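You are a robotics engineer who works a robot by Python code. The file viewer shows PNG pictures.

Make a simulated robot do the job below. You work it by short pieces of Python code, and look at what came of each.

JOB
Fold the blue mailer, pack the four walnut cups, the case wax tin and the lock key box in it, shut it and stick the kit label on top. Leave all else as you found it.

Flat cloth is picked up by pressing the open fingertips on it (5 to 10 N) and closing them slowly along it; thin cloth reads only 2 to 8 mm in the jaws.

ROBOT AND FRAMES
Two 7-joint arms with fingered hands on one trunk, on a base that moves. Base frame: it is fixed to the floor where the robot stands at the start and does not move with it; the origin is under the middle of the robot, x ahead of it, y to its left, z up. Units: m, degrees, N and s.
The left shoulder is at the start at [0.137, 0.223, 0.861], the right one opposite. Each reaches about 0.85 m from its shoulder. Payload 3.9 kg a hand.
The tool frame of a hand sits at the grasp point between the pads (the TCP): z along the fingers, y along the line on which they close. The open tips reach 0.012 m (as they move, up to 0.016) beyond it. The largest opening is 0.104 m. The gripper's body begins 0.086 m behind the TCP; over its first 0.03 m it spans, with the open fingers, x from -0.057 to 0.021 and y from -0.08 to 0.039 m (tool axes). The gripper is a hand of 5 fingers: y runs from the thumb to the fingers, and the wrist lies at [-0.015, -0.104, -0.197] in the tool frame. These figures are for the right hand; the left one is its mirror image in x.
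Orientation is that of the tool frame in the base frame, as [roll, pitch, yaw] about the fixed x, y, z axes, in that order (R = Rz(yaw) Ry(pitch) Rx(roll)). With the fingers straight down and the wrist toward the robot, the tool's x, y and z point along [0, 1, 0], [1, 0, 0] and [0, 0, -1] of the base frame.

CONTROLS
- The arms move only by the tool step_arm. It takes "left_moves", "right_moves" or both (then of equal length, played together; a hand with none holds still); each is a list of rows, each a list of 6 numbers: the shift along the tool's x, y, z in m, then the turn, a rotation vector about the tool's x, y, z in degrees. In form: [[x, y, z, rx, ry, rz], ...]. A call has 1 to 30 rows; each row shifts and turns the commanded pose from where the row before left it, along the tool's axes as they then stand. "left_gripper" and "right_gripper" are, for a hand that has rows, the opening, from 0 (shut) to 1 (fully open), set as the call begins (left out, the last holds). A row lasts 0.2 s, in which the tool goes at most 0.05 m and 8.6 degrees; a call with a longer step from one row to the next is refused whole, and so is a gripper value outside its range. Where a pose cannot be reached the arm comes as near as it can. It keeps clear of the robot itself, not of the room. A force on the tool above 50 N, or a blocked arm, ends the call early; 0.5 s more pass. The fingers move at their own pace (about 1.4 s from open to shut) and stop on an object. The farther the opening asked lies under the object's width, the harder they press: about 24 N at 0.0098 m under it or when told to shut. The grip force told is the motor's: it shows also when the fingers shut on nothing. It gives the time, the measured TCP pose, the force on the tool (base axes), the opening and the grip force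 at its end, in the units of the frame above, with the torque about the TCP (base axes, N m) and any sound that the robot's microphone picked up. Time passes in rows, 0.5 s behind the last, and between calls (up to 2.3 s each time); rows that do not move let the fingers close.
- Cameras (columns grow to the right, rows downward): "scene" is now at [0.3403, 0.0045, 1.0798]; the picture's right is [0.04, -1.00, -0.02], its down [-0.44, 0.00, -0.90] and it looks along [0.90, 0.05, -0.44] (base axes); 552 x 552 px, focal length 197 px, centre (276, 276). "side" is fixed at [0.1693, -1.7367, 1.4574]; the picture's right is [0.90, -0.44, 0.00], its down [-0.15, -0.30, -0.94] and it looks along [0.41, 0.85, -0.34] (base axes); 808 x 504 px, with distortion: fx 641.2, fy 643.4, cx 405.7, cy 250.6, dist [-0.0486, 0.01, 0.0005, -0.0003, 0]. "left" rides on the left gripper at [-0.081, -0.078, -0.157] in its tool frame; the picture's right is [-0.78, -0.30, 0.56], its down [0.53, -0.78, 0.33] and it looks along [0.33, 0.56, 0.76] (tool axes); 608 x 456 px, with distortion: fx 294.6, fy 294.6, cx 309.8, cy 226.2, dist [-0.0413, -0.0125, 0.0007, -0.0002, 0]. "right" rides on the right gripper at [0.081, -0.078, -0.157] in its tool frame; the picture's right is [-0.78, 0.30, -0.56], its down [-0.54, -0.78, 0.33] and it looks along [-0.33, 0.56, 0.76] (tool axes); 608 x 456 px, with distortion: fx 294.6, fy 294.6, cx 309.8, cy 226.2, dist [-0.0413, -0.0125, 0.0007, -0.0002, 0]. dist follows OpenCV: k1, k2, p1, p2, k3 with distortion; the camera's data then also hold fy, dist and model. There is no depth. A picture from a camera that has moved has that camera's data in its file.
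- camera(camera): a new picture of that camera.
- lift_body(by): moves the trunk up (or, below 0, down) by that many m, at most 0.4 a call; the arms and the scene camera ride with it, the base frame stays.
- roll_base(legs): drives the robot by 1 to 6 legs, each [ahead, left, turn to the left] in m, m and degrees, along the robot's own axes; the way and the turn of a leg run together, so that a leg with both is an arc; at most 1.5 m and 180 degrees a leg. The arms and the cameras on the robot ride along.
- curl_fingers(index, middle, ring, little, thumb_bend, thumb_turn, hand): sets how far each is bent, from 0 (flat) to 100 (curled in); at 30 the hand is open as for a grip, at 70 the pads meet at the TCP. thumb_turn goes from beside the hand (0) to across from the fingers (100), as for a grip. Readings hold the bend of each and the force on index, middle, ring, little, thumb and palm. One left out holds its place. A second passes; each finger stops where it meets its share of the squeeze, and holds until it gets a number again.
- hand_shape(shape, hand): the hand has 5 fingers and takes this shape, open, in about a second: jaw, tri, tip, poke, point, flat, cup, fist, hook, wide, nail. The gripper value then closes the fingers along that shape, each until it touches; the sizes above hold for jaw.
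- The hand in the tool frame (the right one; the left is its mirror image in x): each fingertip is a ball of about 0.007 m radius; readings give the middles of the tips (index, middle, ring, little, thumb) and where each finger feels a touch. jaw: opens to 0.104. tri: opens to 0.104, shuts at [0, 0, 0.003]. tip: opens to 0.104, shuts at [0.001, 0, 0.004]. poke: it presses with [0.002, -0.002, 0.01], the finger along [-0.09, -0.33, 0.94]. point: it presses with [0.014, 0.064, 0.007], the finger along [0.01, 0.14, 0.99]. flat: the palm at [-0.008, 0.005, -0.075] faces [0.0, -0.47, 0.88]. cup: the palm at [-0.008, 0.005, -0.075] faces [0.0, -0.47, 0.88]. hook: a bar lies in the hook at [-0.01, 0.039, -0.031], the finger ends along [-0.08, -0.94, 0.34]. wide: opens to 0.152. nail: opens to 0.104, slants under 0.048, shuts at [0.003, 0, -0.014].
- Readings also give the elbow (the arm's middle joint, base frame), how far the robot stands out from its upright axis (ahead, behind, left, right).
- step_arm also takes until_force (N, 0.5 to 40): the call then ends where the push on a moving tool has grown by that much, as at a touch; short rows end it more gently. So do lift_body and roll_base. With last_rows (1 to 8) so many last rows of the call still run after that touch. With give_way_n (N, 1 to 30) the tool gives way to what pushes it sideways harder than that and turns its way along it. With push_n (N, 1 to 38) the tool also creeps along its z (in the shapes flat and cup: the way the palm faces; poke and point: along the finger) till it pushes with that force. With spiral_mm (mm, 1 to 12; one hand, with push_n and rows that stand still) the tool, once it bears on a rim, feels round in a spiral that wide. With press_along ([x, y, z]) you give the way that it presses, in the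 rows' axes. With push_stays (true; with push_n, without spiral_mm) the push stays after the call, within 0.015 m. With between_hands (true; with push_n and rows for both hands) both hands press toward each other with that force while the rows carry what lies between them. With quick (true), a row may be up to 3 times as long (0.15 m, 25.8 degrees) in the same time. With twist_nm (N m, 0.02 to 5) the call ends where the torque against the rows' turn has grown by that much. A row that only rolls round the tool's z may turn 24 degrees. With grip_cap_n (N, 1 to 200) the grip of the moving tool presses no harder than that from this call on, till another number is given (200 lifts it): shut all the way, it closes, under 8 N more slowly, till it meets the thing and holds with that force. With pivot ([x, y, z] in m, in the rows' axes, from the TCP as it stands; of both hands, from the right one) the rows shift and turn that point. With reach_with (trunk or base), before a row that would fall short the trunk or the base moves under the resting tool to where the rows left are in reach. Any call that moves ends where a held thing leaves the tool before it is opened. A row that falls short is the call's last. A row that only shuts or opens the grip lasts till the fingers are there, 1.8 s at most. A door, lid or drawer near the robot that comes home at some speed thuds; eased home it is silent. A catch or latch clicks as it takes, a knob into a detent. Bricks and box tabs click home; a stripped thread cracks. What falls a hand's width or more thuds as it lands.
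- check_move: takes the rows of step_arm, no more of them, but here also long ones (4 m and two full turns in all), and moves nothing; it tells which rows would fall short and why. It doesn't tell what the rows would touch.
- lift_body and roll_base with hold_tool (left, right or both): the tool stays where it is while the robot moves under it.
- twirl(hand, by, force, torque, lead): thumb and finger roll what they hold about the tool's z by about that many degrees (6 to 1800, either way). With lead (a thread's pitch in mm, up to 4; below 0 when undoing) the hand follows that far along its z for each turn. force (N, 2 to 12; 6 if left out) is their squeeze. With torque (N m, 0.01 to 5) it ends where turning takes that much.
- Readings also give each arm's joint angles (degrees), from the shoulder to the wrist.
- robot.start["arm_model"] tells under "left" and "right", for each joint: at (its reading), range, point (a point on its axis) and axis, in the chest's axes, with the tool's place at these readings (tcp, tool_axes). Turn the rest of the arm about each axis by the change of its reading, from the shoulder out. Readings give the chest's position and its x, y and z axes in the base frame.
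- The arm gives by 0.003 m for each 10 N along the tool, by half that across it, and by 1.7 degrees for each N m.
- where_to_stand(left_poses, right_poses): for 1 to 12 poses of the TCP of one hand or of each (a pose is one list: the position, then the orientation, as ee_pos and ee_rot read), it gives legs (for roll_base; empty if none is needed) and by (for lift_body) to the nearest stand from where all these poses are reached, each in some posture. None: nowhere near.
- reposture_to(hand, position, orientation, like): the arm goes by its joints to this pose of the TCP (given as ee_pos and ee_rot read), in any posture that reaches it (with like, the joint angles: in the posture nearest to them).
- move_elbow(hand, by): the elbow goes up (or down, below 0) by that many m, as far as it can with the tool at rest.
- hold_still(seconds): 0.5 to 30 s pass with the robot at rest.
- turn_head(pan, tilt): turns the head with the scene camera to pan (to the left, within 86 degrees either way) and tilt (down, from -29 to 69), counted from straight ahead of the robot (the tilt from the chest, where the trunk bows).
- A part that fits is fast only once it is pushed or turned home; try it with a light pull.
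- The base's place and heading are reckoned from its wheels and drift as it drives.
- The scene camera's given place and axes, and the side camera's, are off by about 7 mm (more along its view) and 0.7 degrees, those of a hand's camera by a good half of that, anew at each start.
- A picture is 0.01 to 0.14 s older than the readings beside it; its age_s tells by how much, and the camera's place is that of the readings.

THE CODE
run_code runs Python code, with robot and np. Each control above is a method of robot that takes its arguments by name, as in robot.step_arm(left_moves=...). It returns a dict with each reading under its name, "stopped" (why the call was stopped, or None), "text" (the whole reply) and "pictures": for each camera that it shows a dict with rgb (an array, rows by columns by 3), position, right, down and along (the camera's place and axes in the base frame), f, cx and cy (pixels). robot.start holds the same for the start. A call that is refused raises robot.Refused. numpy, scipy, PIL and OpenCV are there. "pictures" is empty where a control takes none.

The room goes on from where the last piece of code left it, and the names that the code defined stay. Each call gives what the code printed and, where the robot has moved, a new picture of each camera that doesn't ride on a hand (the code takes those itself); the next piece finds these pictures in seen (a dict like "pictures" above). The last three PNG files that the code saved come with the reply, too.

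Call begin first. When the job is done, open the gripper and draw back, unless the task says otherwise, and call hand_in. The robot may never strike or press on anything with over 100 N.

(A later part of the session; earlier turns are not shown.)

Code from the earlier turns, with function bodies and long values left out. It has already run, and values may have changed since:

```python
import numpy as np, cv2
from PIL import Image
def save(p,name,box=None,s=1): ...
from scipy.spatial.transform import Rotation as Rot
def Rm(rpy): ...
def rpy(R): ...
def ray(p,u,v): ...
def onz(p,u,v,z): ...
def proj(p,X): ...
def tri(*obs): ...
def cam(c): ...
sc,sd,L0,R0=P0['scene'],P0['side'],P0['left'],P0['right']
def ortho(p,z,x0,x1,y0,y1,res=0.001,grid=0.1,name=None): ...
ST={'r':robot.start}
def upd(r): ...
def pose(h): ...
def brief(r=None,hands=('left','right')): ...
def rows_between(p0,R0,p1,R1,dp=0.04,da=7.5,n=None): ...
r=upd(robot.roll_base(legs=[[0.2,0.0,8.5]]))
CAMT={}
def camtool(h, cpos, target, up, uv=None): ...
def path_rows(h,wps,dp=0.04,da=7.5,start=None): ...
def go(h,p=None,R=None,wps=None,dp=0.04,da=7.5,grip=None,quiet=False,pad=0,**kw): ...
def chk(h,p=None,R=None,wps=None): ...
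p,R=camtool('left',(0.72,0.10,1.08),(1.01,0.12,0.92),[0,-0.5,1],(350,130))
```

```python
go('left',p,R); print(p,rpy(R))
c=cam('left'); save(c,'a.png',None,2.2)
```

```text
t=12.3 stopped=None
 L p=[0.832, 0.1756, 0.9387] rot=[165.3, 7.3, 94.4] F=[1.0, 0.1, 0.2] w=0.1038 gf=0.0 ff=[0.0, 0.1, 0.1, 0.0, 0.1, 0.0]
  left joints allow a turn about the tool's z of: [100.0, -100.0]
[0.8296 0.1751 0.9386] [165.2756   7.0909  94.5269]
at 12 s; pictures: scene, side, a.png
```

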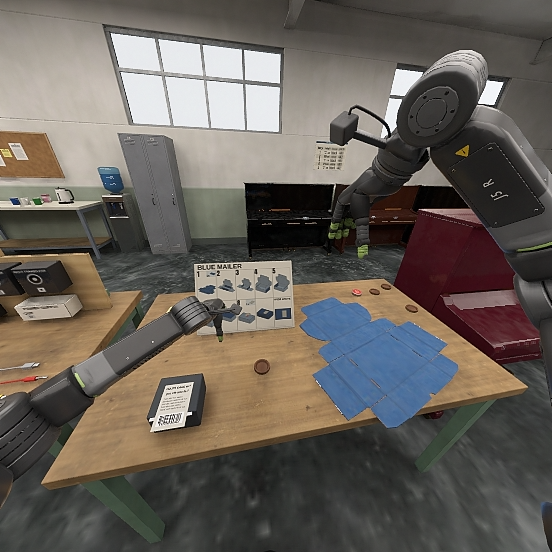

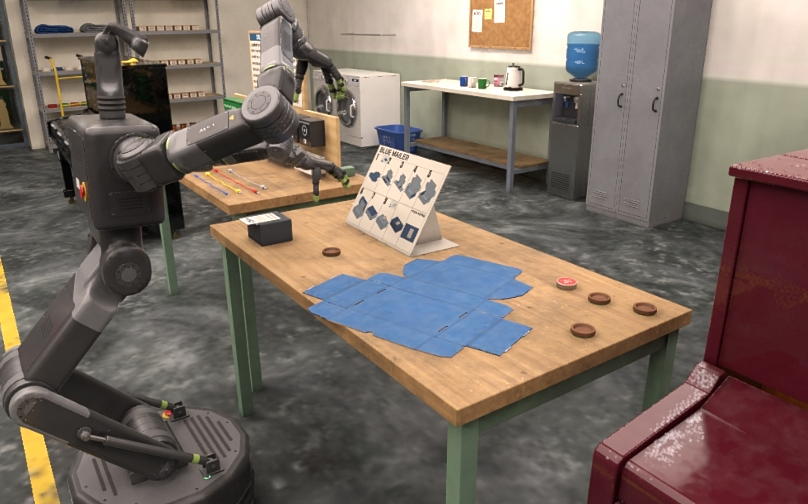

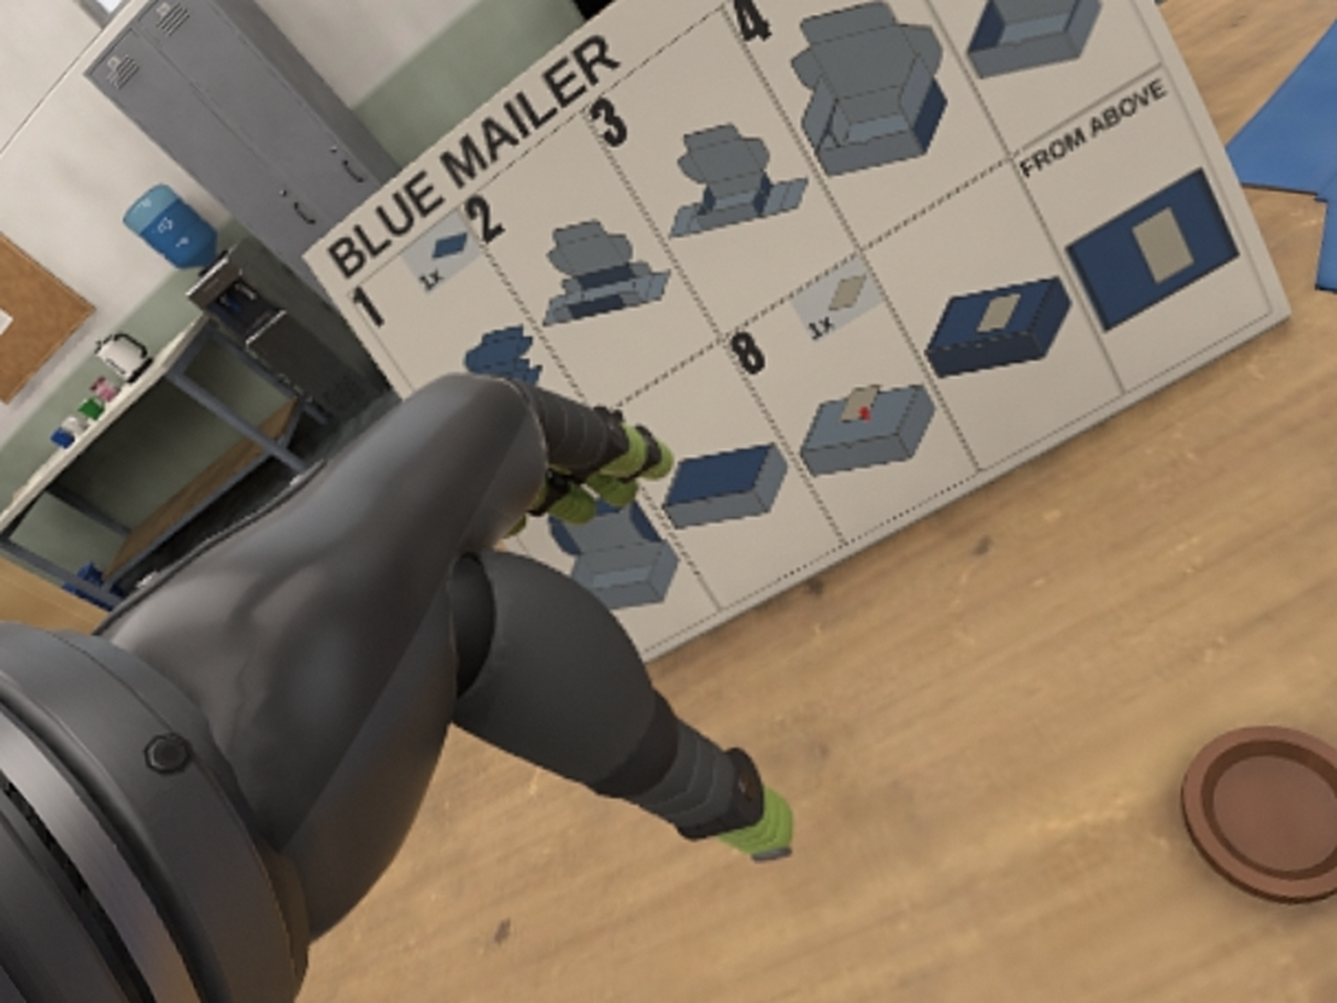

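```python
def planeview(p,o,ex,ey,w,h,res,name=None):
    us=np.arange(0,w,res);vs=np.arange(0,h,res)
    V,U=np.meshgrid(vs,us,indexing='ij')
    pts=np.array(o)+U.reshape(-1,1)*np.array(ex)+V.reshape(-1,1)*np.array(ey)
    uv=proj(p,pts); dep=(pts-p['position'])@p['along']/np.linalg.norm(pts-p['position'],axis=1); uv[dep<0.4]=-10
    m=uv.reshape(U.shape+(2,)).astype(np.float32)
    im=cv2.remap(p['rgb'],m[...,0],m[...,1],cv2.INTER_CUBIC)
    if name: Image.fromarray(im).save(name)
    return im
TL,_=tri((c,303/2.2,257/2.2),(sd,379.5,145),(sc,192,191)); print(TL,_)
BL=np.array([0.9376,0.32,0.7828]);BR=np.array([0.9889,-0.097,0.7823])
ex=(BR-BL)/np.linalg.norm(BR-BL); ey=BL-TL; ey-=ex*(ey@ex); Hh=np.linalg.norm(ey); ey/=Hh
p,R=camtool('left',(0.77,0.05,1.07),(1.04,0.04,0.98),[0,-0.5,1],(380,140)); print(p,rpy(R))
chk('left',p,R)
go('left',p,R); c1=cam('left')
planeview(c1,TL-0.01*ex-0.01*ey,ex,ey,0.45,Hh+0.02,0.00033,'a.png')
p,R=camtool('left',(0.75,0.22,1.03),(0.99,0.22,0.87),[0,-0.5,1],(380,140)); print(p,rpy(R))
chk('left',p,R)
```

```text
[1.0816 0.3347 1.0454] [0.0024, 0.0014, 0.0036]
[0.9141 0.1218 0.9618] [150.4752   7.3761  90.7548]
every row is in reach
left fingertips at the last pose, as now bent (base frame): [[0.966, 0.12, 0.989], [0.967, 0.137, 0.987], [0.965, 0.154, 0.989], [0.953, 0.171, 1.002], [0.864, 0.117, 0.932]]
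t=13.3 stopped=None
 L p=[0.9128, 0.1213, 0.9633] rot=[150.3, 7.2, 90.9] F=[0.8, 1.1, -1.0] w=0.1038 gf=0.0 ff=[0.0, 0.0, 0.1, 0.0, 0.0, 0.1]
  left joints allow a turn about the tool's z of: [30.0, -80.0]
[0.8605 0.3004 0.8922] [165.6335   3.5573  92.8334]
every row is in reach
left fingertips at the last pose, as now bent (base frame): [[0.919, 0.298, 0.903], [0.919, 0.315, 0.901], [0.918, 0.333, 0.904], [0.91, 0.348, 0.921], [0.805, 0.297, 0.875]]
at 13 s; pictures: scene, side, a.png
```

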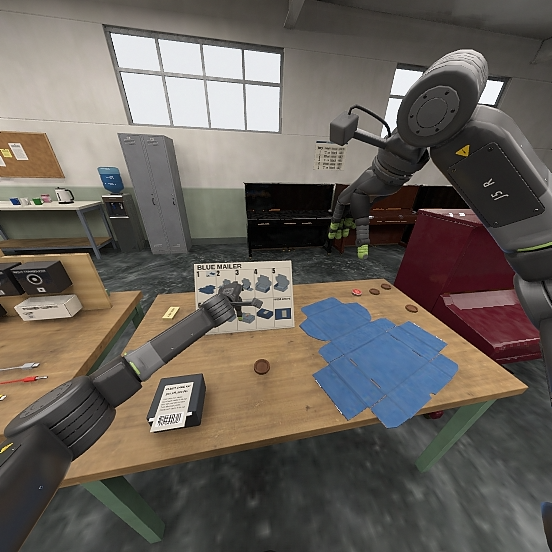

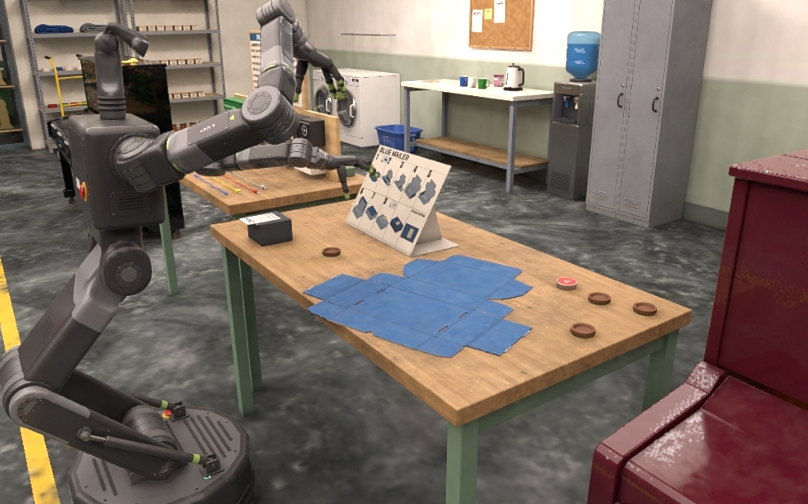

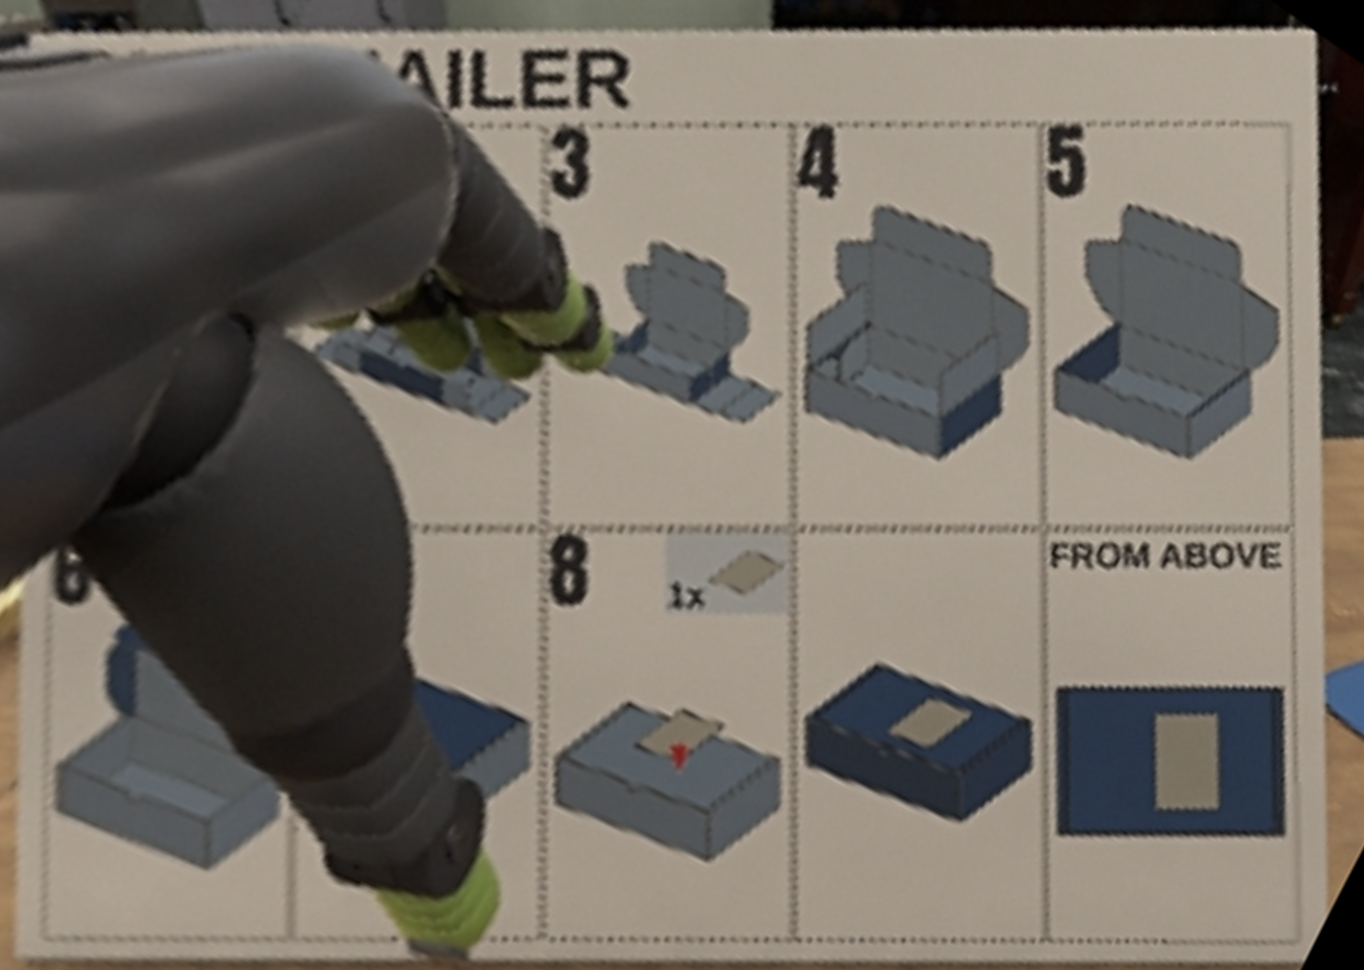

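```python
p,R=camtool('left',(0.73,0.24,1.05),(0.99,0.22,0.89),[0,-0.5,1],(390,130)); print(p,rpy(R))
go('left',wps=[((0.85,0.15,0.96),None),(p,R)]); c2=cam('left')
planeview(c2,TL-0.01*ex-0.01*ey,ex,ey,0.30,Hh+0.02,0.0003,'a.png')
save(c2,'b.png',None,1.6)
```

```text
[0.8467 0.3171 0.9156] [164.0431   3.4505  90.9257]
t=15.9 stopped=None
 L p=[0.8463, 0.3168, 0.9156] rot=[164.0, 3.5, 91.0] F=[0.4, 0.7, 1.4] w=0.1038 gf=0.1 ff=[0.0, 0.0, 0.0, 0.1, 0.1, 0.0]
  left joints allow a turn about the tool's z of: [70.0, -110.0]
at 16 s; pictures: scene, side, a.png, b.png
```

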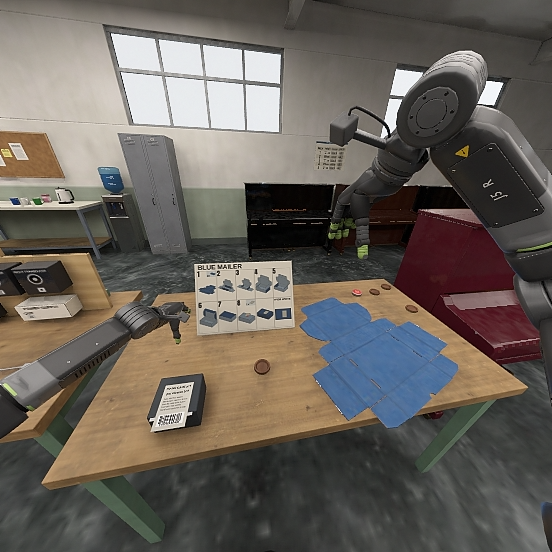

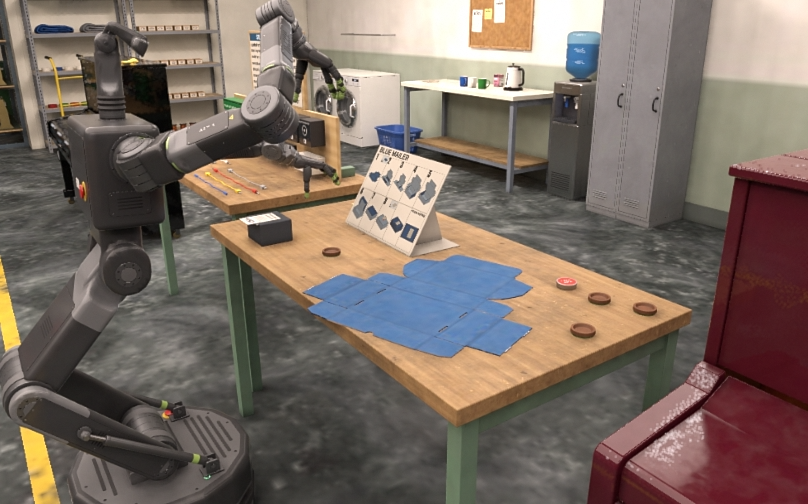

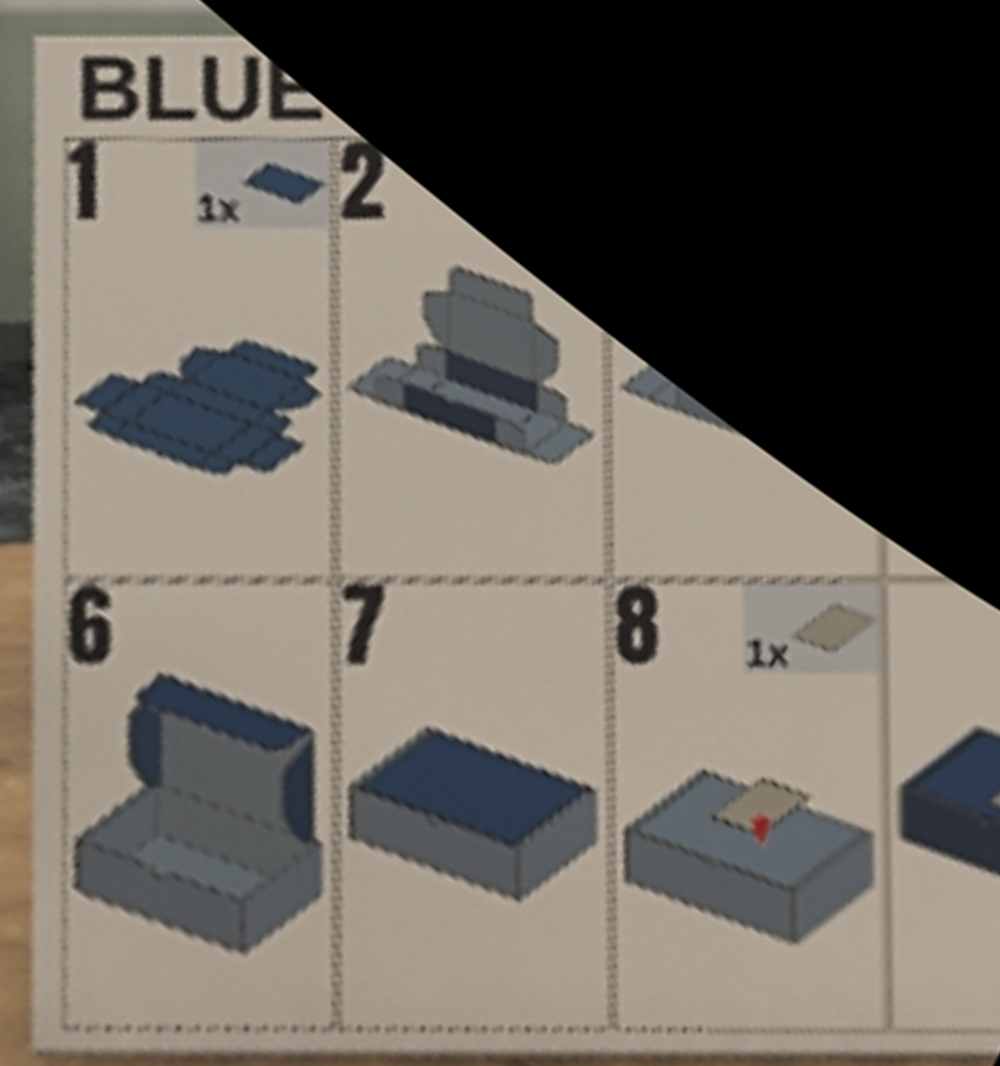

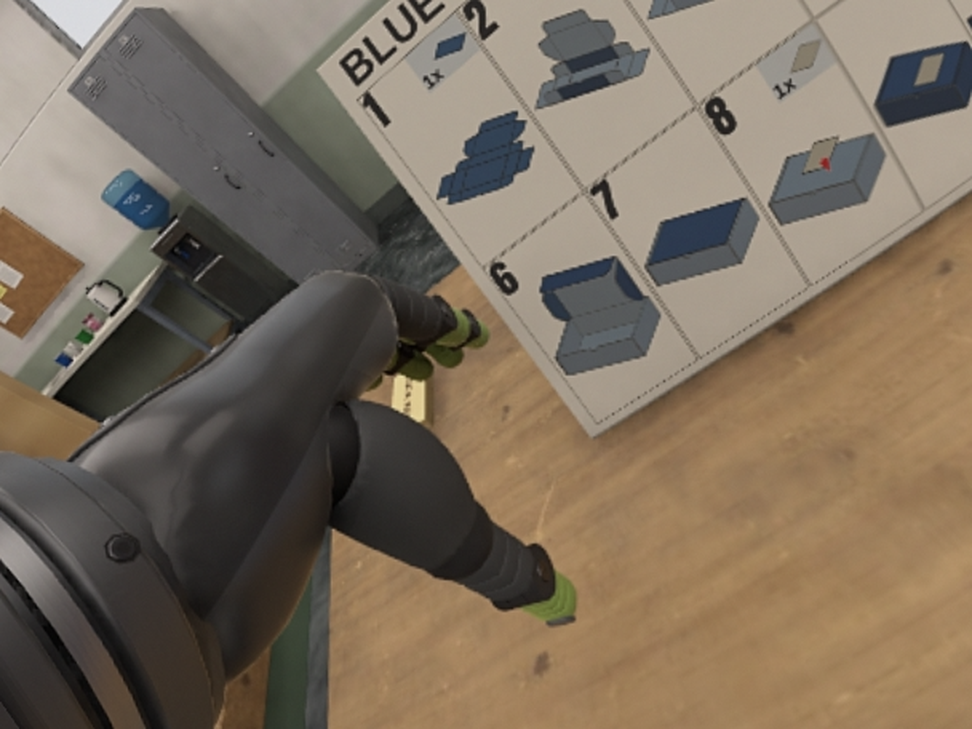

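```python
p,R=camtool('left',(0.80,0.47,1.10),(1.10,0.50,0.79),[0.7,-0.5,0.7],(400,170)); print(p,rpy(R))
go('left',wps=[((0.83,0.35,0.98),None),(p,R)]); c3=cam('left')
save(c3,'a.png',(300,70,520,260),5)
p,R=camtool('left',(0.52,0.22,1.12),(0.66,0.29,0.85),[1,-0.3,0.2],(410,170)); print(p,rpy(R))
go('left',wps=[((0.7,0.35,1.05),None),(p,R)]); c4=cam('left')
save(c4,'b.png',None,2)
```

```text
[0.8885 0.5614 0.9536] [171.1288   2.3236  98.513 ]
t=18.5 stopped=None
 L p=[0.8827, 0.5354, 0.956] rot=[170.1, 2.5, 97.4] F=[0.3, 0.0, -0.1] w=0.1038 gf=0.0 ff=[0.0, 0.0, 0.1, 0.0, 0.0, 0.0]
  left hand out of reach, approached as far as the arm can: row 8 (row 8: the arm is stretched; short by 0.028 m and 1.0 degrees) | left joints allow a turn about the tool's z of: [0.0, 0.0]
[0.5484 0.3359 0.9671] [-175.6217   -6.0041  109.54  ]
t=21.9 stopped=None
 L p=[0.5481, 0.3357, 0.9681] rot=[-175.6, -6.0, 109.9] F=[-0.2, 0.1, -0.2] w=0.1038 gf=0.0 ff=[0.0, 0.0, 0.1, 0.0, 0.1, 0.0]
  left joints allow a turn about the tool's z of: [240.0, -110.0]
at 22 s; pictures: scene, side, a.png, b.png
```

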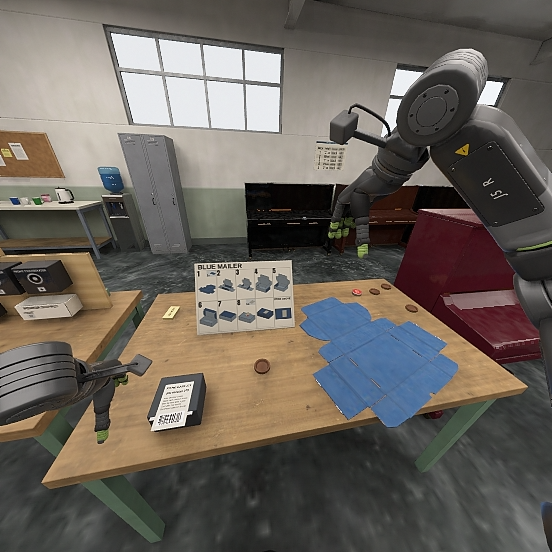

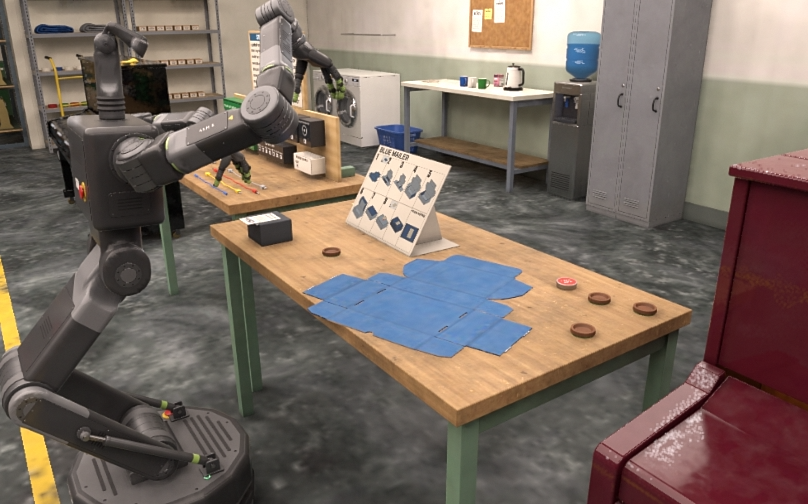

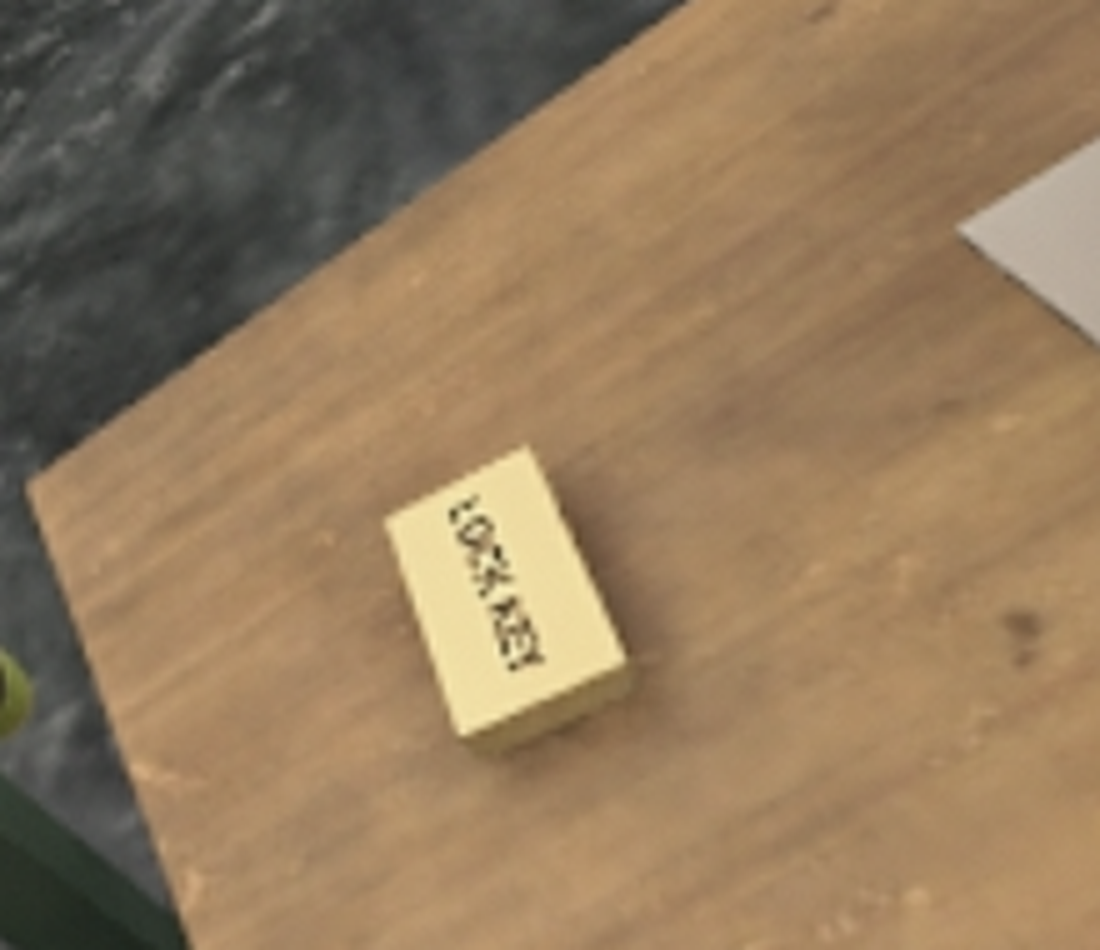

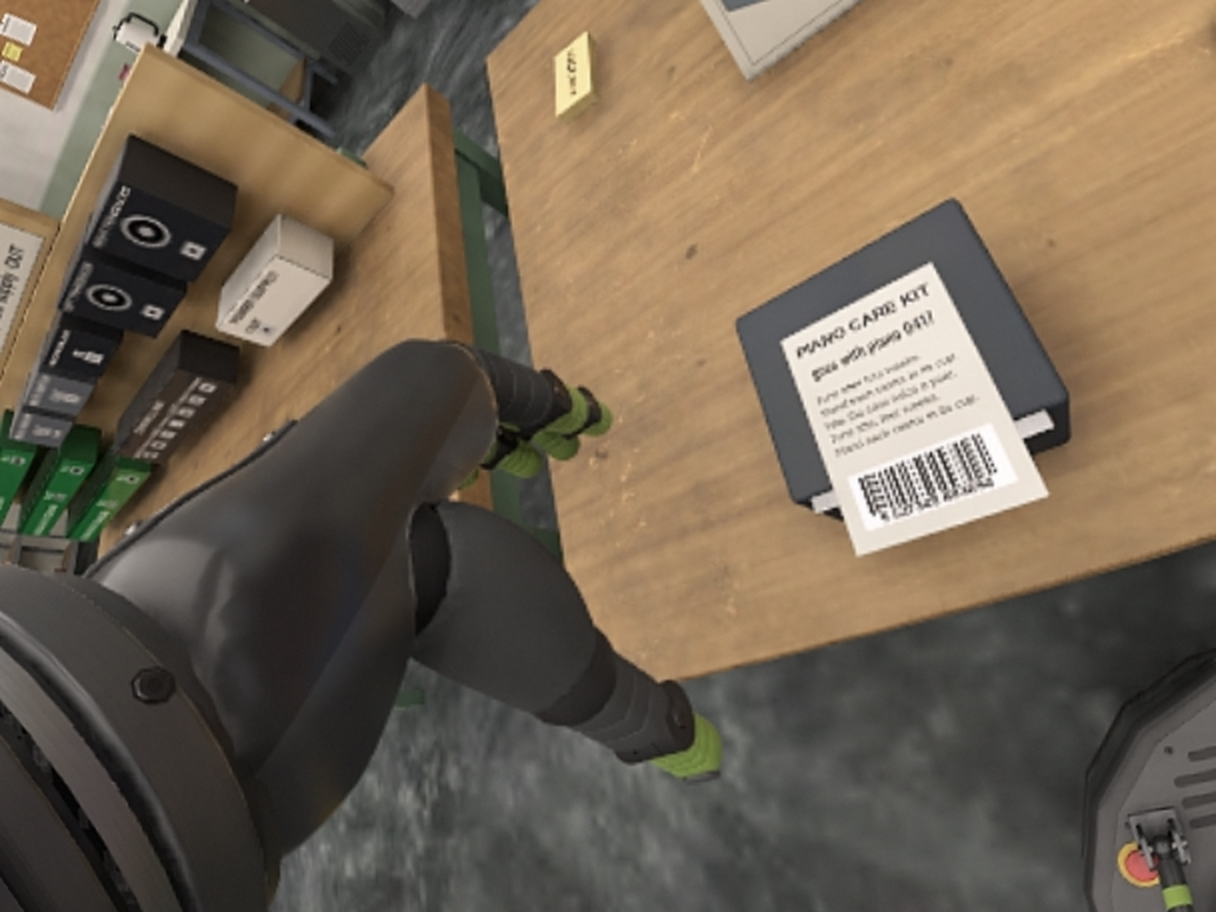

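```python
p,R=camtool('right',(0.68,-0.33,1.28),(0.88,-0.38,0.777),[1,0.5,0],(230,150)); print(p,rpy(R))
chk('right',p,R)
go('right',p,R); m1=cam('right')
save(m1,'a.png',None,2)
ortho(m1,0.779,0.55,1.3,-0.78,-0.05,0.0007,name='b.png');
```

```text
[ 0.6966 -0.4247  1.1105] [-162.8572    3.5361   82.8271]
every row is in reach
right fingertips at the last pose, as now bent (base frame): [[0.749, -0.426, 1.09], [0.748, -0.443, 1.09], [0.747, -0.46, 1.095], [0.749, -0.474, 1.114], [0.638, -0.416, 1.126]]
t=24.2 stopped=None
 R p=[0.6954, -0.4259, 1.1084] rot=[-163.0, 3.3, 82.7] F=[-0.5, -0.4, 0.5] w=0.1035 gf=0.1 ff=[0.1, 0.0, 0.0, 0.0, 0.0, 0.0]
  right joints allow a turn about the tool's z of: [90.0, -10.0]
at 24 s; pictures: scene, side, a.png, b.png
```

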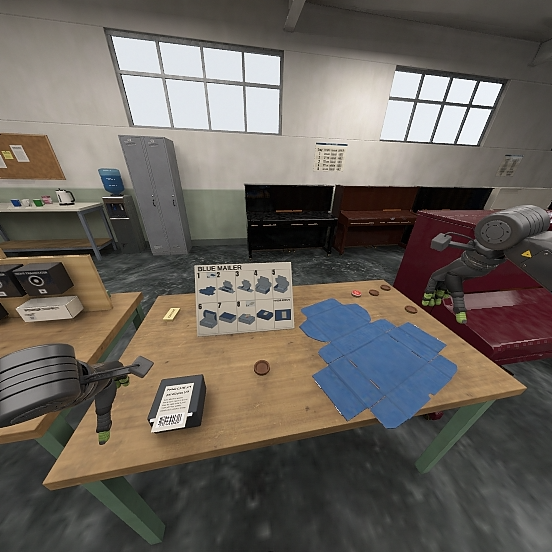

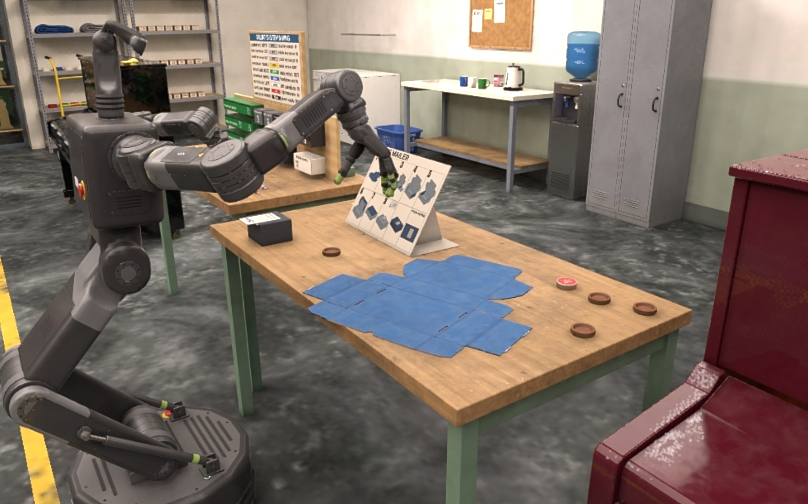

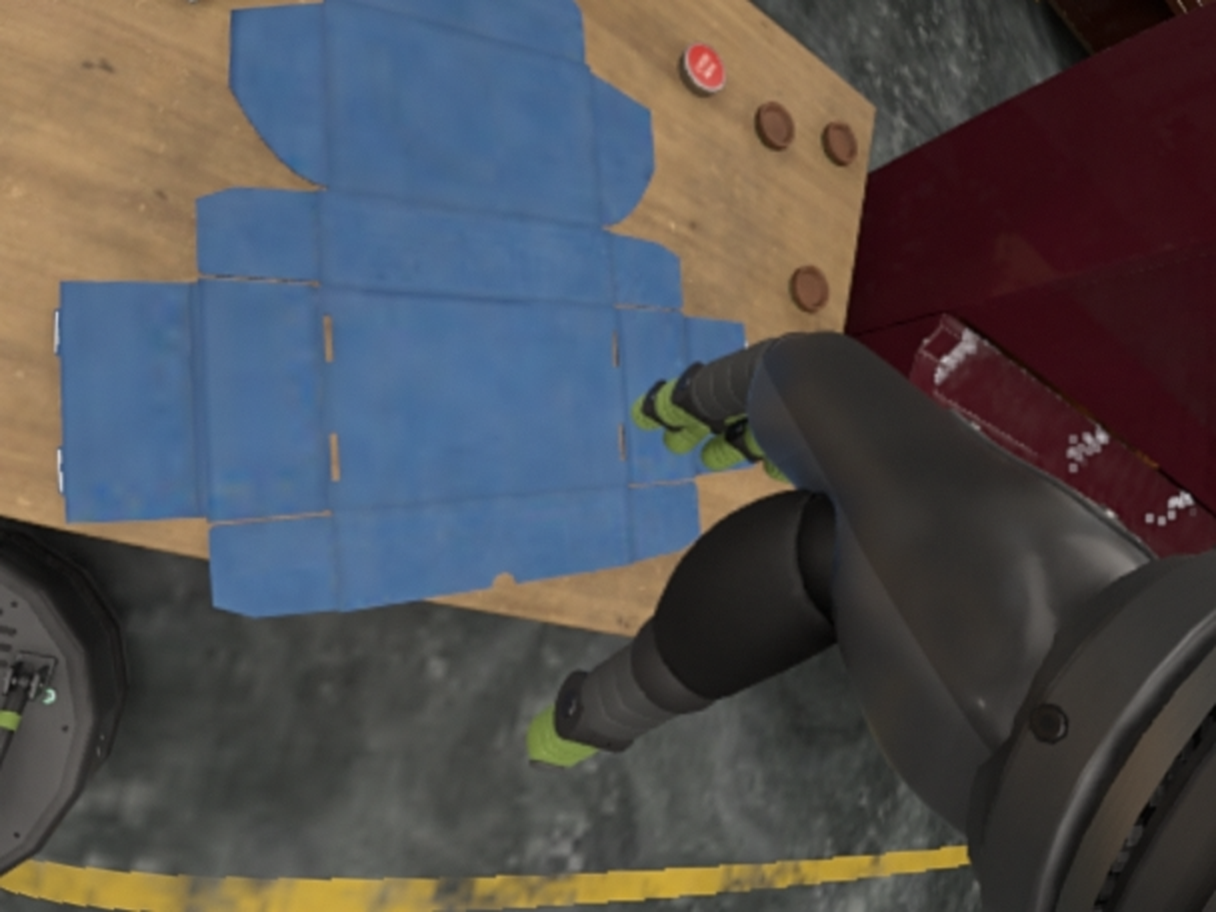

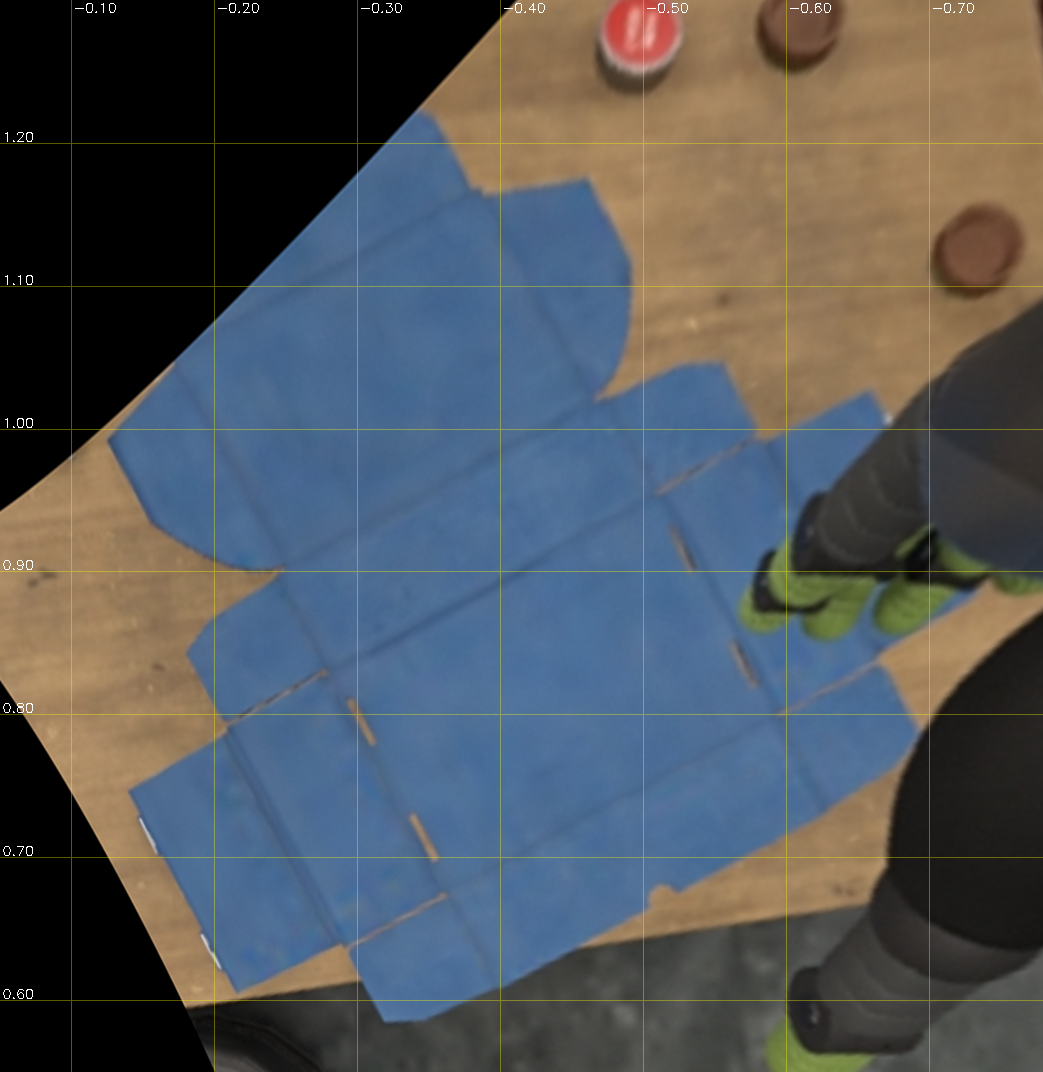

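```python
for cp,tg in [((0.42,-0.50,0.85),(0.75,-0.35,0.777)),((0.40,-0.42,0.85),(0.75,-0.35,0.777))]:
  for up in ([0,0.5,1],[0,0,1]):
    p,R=camtool('right',cp,tg,up,(220,130)); print(p,rpy(R))
    chk('right',wps=[((0.52,-0.48,1.0),R),(p,R)])
```

```text
[ 0.5903 -0.5129  0.7561] [143.4432 -10.2263 108.269 ]
right hand would fall short: row 2, 3, 4, 5 (row 2: joint 7 at its end (1 is at the shoulder); short by 0.031 m and 9.0 degrees; another posture of the arm reaches the last pose; with reach_with the robot looks for a place from which the rows are in reach)
right fingertips at the last pose, as now bent (base frame): [[0.635, -0.497, 0.791], [0.642, -0.513, 0.788], [0.645, -0.53, 0.788], [0.638, -0.55, 0.799], [0.543, -0.521, 0.722]]
[ 0.5718 -0.4856  0.7286] [147.5403 -33.4687 101.901 ]
right hand would fall short: row 2, 3, 4, 5 (row 2: joint 7 at its end (1 is at the shoulder); short by 0.007 m and 2.0 degrees; another posture of the arm reaches the last pose; with reach_with the robot looks for a place from which the rows are in reach)
right fingertips at the last pose, as now bent (base frame): [[0.622, -0.486, 0.758], [0.627, -0.499, 0.748], [0.628, -0.515, 0.742], [0.62, -0.538, 0.746], [0.519, -0.478, 0.703]]
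[ 0.5637 -0.4734  0.7587] [143.3998  -8.1539  95.5612]
right hand would fall short: row 3, 4, 5 (row 3: joint 7 at its end (1 is at the shoulder); short by 0.067 m and 17.0 degrees; another posture of the arm reaches the last pose; with reach_with the robot looks for a place from which the rows are in reach)
right fingertips at the last pose, as now bent (base frame): [[0.611, -0.467, 0.793], [0.614, -0.484, 0.791], [0.613, -0.501, 0.792], [0.602, -0.519, 0.804], [0.516, -0.473, 0.724]]
[ 0.5508 -0.4405  0.7282] [147.7422 -33.4311  88.6557]
right hand would fall short: row 3, 4, 5 (row 3: joint 7 at its end (1 is at the shoulder); short by 0.036 m and 10.0 degrees; another posture of the arm reaches the last pose; with reach_with the robot looks for a place from which the rows are in reach)
right fingertips at the last pose, as now bent (base frame): [[0.6, -0.452, 0.757], [0.601, -0.466, 0.748], [0.599, -0.482, 0.741], [0.586, -0.503, 0.746], [0.501, -0.421, 0.703]]
at 24 s; pictures: scene, side
```

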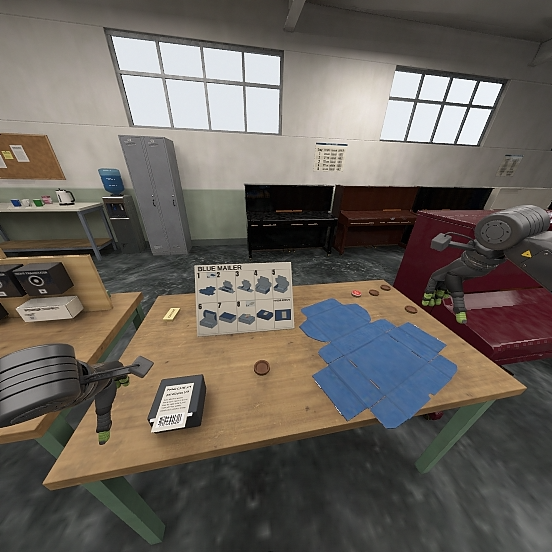

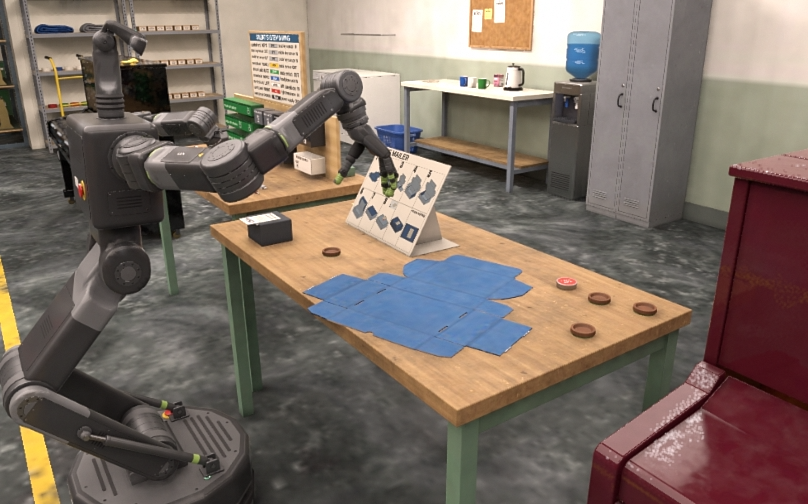

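```python
AM=robot.start['arm_model']
def rotv(a,t):
    a=np.asarray(a,float);K=np.array([[0,-a[2],a[1]],[a[2],0,-a[0]],[-a[1],a[0],0]])
    return np.eye(3)+np.sin(t)*K+(1-np.cos(t))*K@K
def chest(r=None):
    r=r or ST['r']; C=np.array(r['chest axes'],float).T; U,_,V=np.linalg.svd(C); return np.array(r['chest position'],float),U@V
_M={}
for h in ('left','right'):
    m=AM[h]; ax=np.array(m['axis'],float); ax/=np.linalg.norm(ax,axis=1)[:,None]
    T=np.array(m['tool_axes'],float).T; U,_,V=np.linalg.svd(T)
    _M[h]=dict(q0=np.array(m['at']),ax=ax,pt=np.array(m['point'],float),tcp=np.array(m['tcp'],float),T=U@V,lo=np.array(m['range'])[:,0],hi=np.array(m['range'])[:,1])
def fk(h,q,ch=None,full=False):
    m=_M[h]; c,C=ch or chest(); R=C.copy(); t=c.copy(); pts=[];axs=[]
    for i in range(7):
        pts.append(R@m['pt'][i]+t); axs.append(R@m['ax'][i])
        Ri=rotv(m['ax'][i],np.radians(q[i]-m['q0'][i]))
        t=t+R@(m['pt'][i]-Ri@m['pt'][i]); R=R@Ri
    p=R@m['tcp']+t; Rt=R@m['T']
    return (p,Rt,np.array(pts),np.array(axs)) if full else (p,Rt)
def ik(h,p,R,q,ch=None,it=60,margin=3,center=0.0):
    m=_M[h]; q=np.array(q,float); ch=ch or chest(); lo=m['lo']+margin; hi=m['hi']-margin
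    for k in range(it):
        pc,Rc,pts,axs=fk(h,q,ch,True)
        e=np.r_[p-pc,0.25*Rot.from_matrix(R@Rc.T).as_rotvec()]
        if np.linalg.norm(e)<2e-4 and (center==0 or k>15): break
        J=np.r_[np.cross(axs,pc-pts).T,0.25*axs.T]
        w=np.ones(7)
        for _ in range(3):
            Jw=J*w; Ji=Jw.T@np.linalg.inv(Jw@Jw.T+1e-4*np.eye(6)); dq=np.degrees(Ji@e)*w
            if center and k<it-10:
                s=(q-(lo+hi)/2)/((hi-lo)/2); g=-center*10*s**5*w
                dq=dq+g-Ji@(Jw@g)
            bad=((q+dq>hi)&(dq>0))|((q+dq<lo)&(dq<0))
            if not (bad&(w>0)).any(): break
            w[bad]=0
        mx=np.abs(dq).max()
        if mx>15: dq*=15/mx
        q=np.clip(q+dq,lo,hi)
    pc,Rc=fk(h,q,ch); return q,np.linalg.norm(p-pc),np.degrees(np.linalg.norm(Rot.from_matrix(R@Rc.T).as_rotvec()))
def qnow(h): return np.array(ST['r'][h+'_joint angles'],float)
for h in ('left','right'):
    p,R,pts,axs=fk(h,qnow(h),full=True); print(h,qnow(h),p,pose(h)[0],rpy(R),ST['r'][h+'_ee_rot']); print(pts); print('in tool',(pts-p)@R, axs[6]@R)
```

```text
left [ 82.5  65.2 -75.5 134.   57.2 -94.9  74.3] [0.5452 0.3333 0.9687] [0.5473 0.3338 0.9685] [-175.8828   -5.9817  109.6674] [-175.6, -6.0, 109.9]
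[[0.1953 0.1694 1.1597]
 [0.1851 0.2382 1.1598]
 [0.2122 0.3324 1.1526]
 [0.2947 0.5468 1.1379]
 [0.3601 0.4738 1.1494]
 [0.4626 0.2971 1.1734]
 [0.4891 0.3116 1.1275]]
in tool [[-0.0165 -0.3975 -0.1656]
 [ 0.0513 -0.3835 -0.1596]
 [ 0.1297 -0.3253 -0.1483]
 [ 0.3014 -0.1736 -0.1263]
 [ 0.2123 -0.1381 -0.1499]
 [ 0.0151 -0.1044 -0.1973]
 [ 0.015  -0.0713 -0.1533]] [ 0.     -0.6018 -0.7986]
right [ 107.2   75.8  -77.1   87.   -99.9  100.4 -156.6] [ 0.6914 -0.426   1.1081] [ 0.6954 -0.4259  1.1084] [-163.1671    3.2954   82.5854] [-163.0, 3.3, 82.7]
[[ 0.2403 -0.1344  1.1595]
 [ 0.2505 -0.2031  1.1594]
 [ 0.2875 -0.294   1.1655]
 [ 0.3902 -0.4987  1.1885]
 [ 0.4774 -0.4873  1.2335]
 [ 0.6486 -0.423   1.3276]
 [ 0.6669 -0.4283  1.276 ]]
in tool [[ 0.2277 -0.4829  0.0786]
 [ 0.1609 -0.4636  0.0769]
 [ 0.0754 -0.4176  0.0617]
 [-0.1154 -0.2984  0.013 ]
 [-0.0954 -0.2303 -0.0559]
 [-0.0151 -0.1044 -0.1972]
 [-0.0151 -0.0714 -0.1533]] [0.0001 0.6018 0.7986]
at 24 s; pictures: none, as the robot has not moved
```

```python
r=upd(robot.roll_base(legs=[[0.0,-0.50,0.2]])); brief(r); print(r['robot x, y, heading'])
r=upd(robot.turn_head(pan=0,tilt=45))
s=cam('scene'); save(s,'a.png',None,2)
```

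```text
t=27.8 stopped=None
 L p=[0.6186, -0.1446, 0.9679] rot=[-175.8, -6.1, 110.0] F=[0.0, 0.1, 0.5] w=0.1038 gf=0.1 ff=[0.0, 0.0, 0.0, 0.0, 0.1, 0.0]
 R p=[0.768, -0.9017, 1.1083] rot=[-163.0, 3.6, 82.8] F=[0.4, 0.4, 0.4] w=0.1035 gf=0.1 ff=[0.0, 0.0, 0.1, 0.0, 0.0, 0.0]
[0.2713, -0.4606, 8.6]
at 29 s; pictures: scene, side, a.png
```

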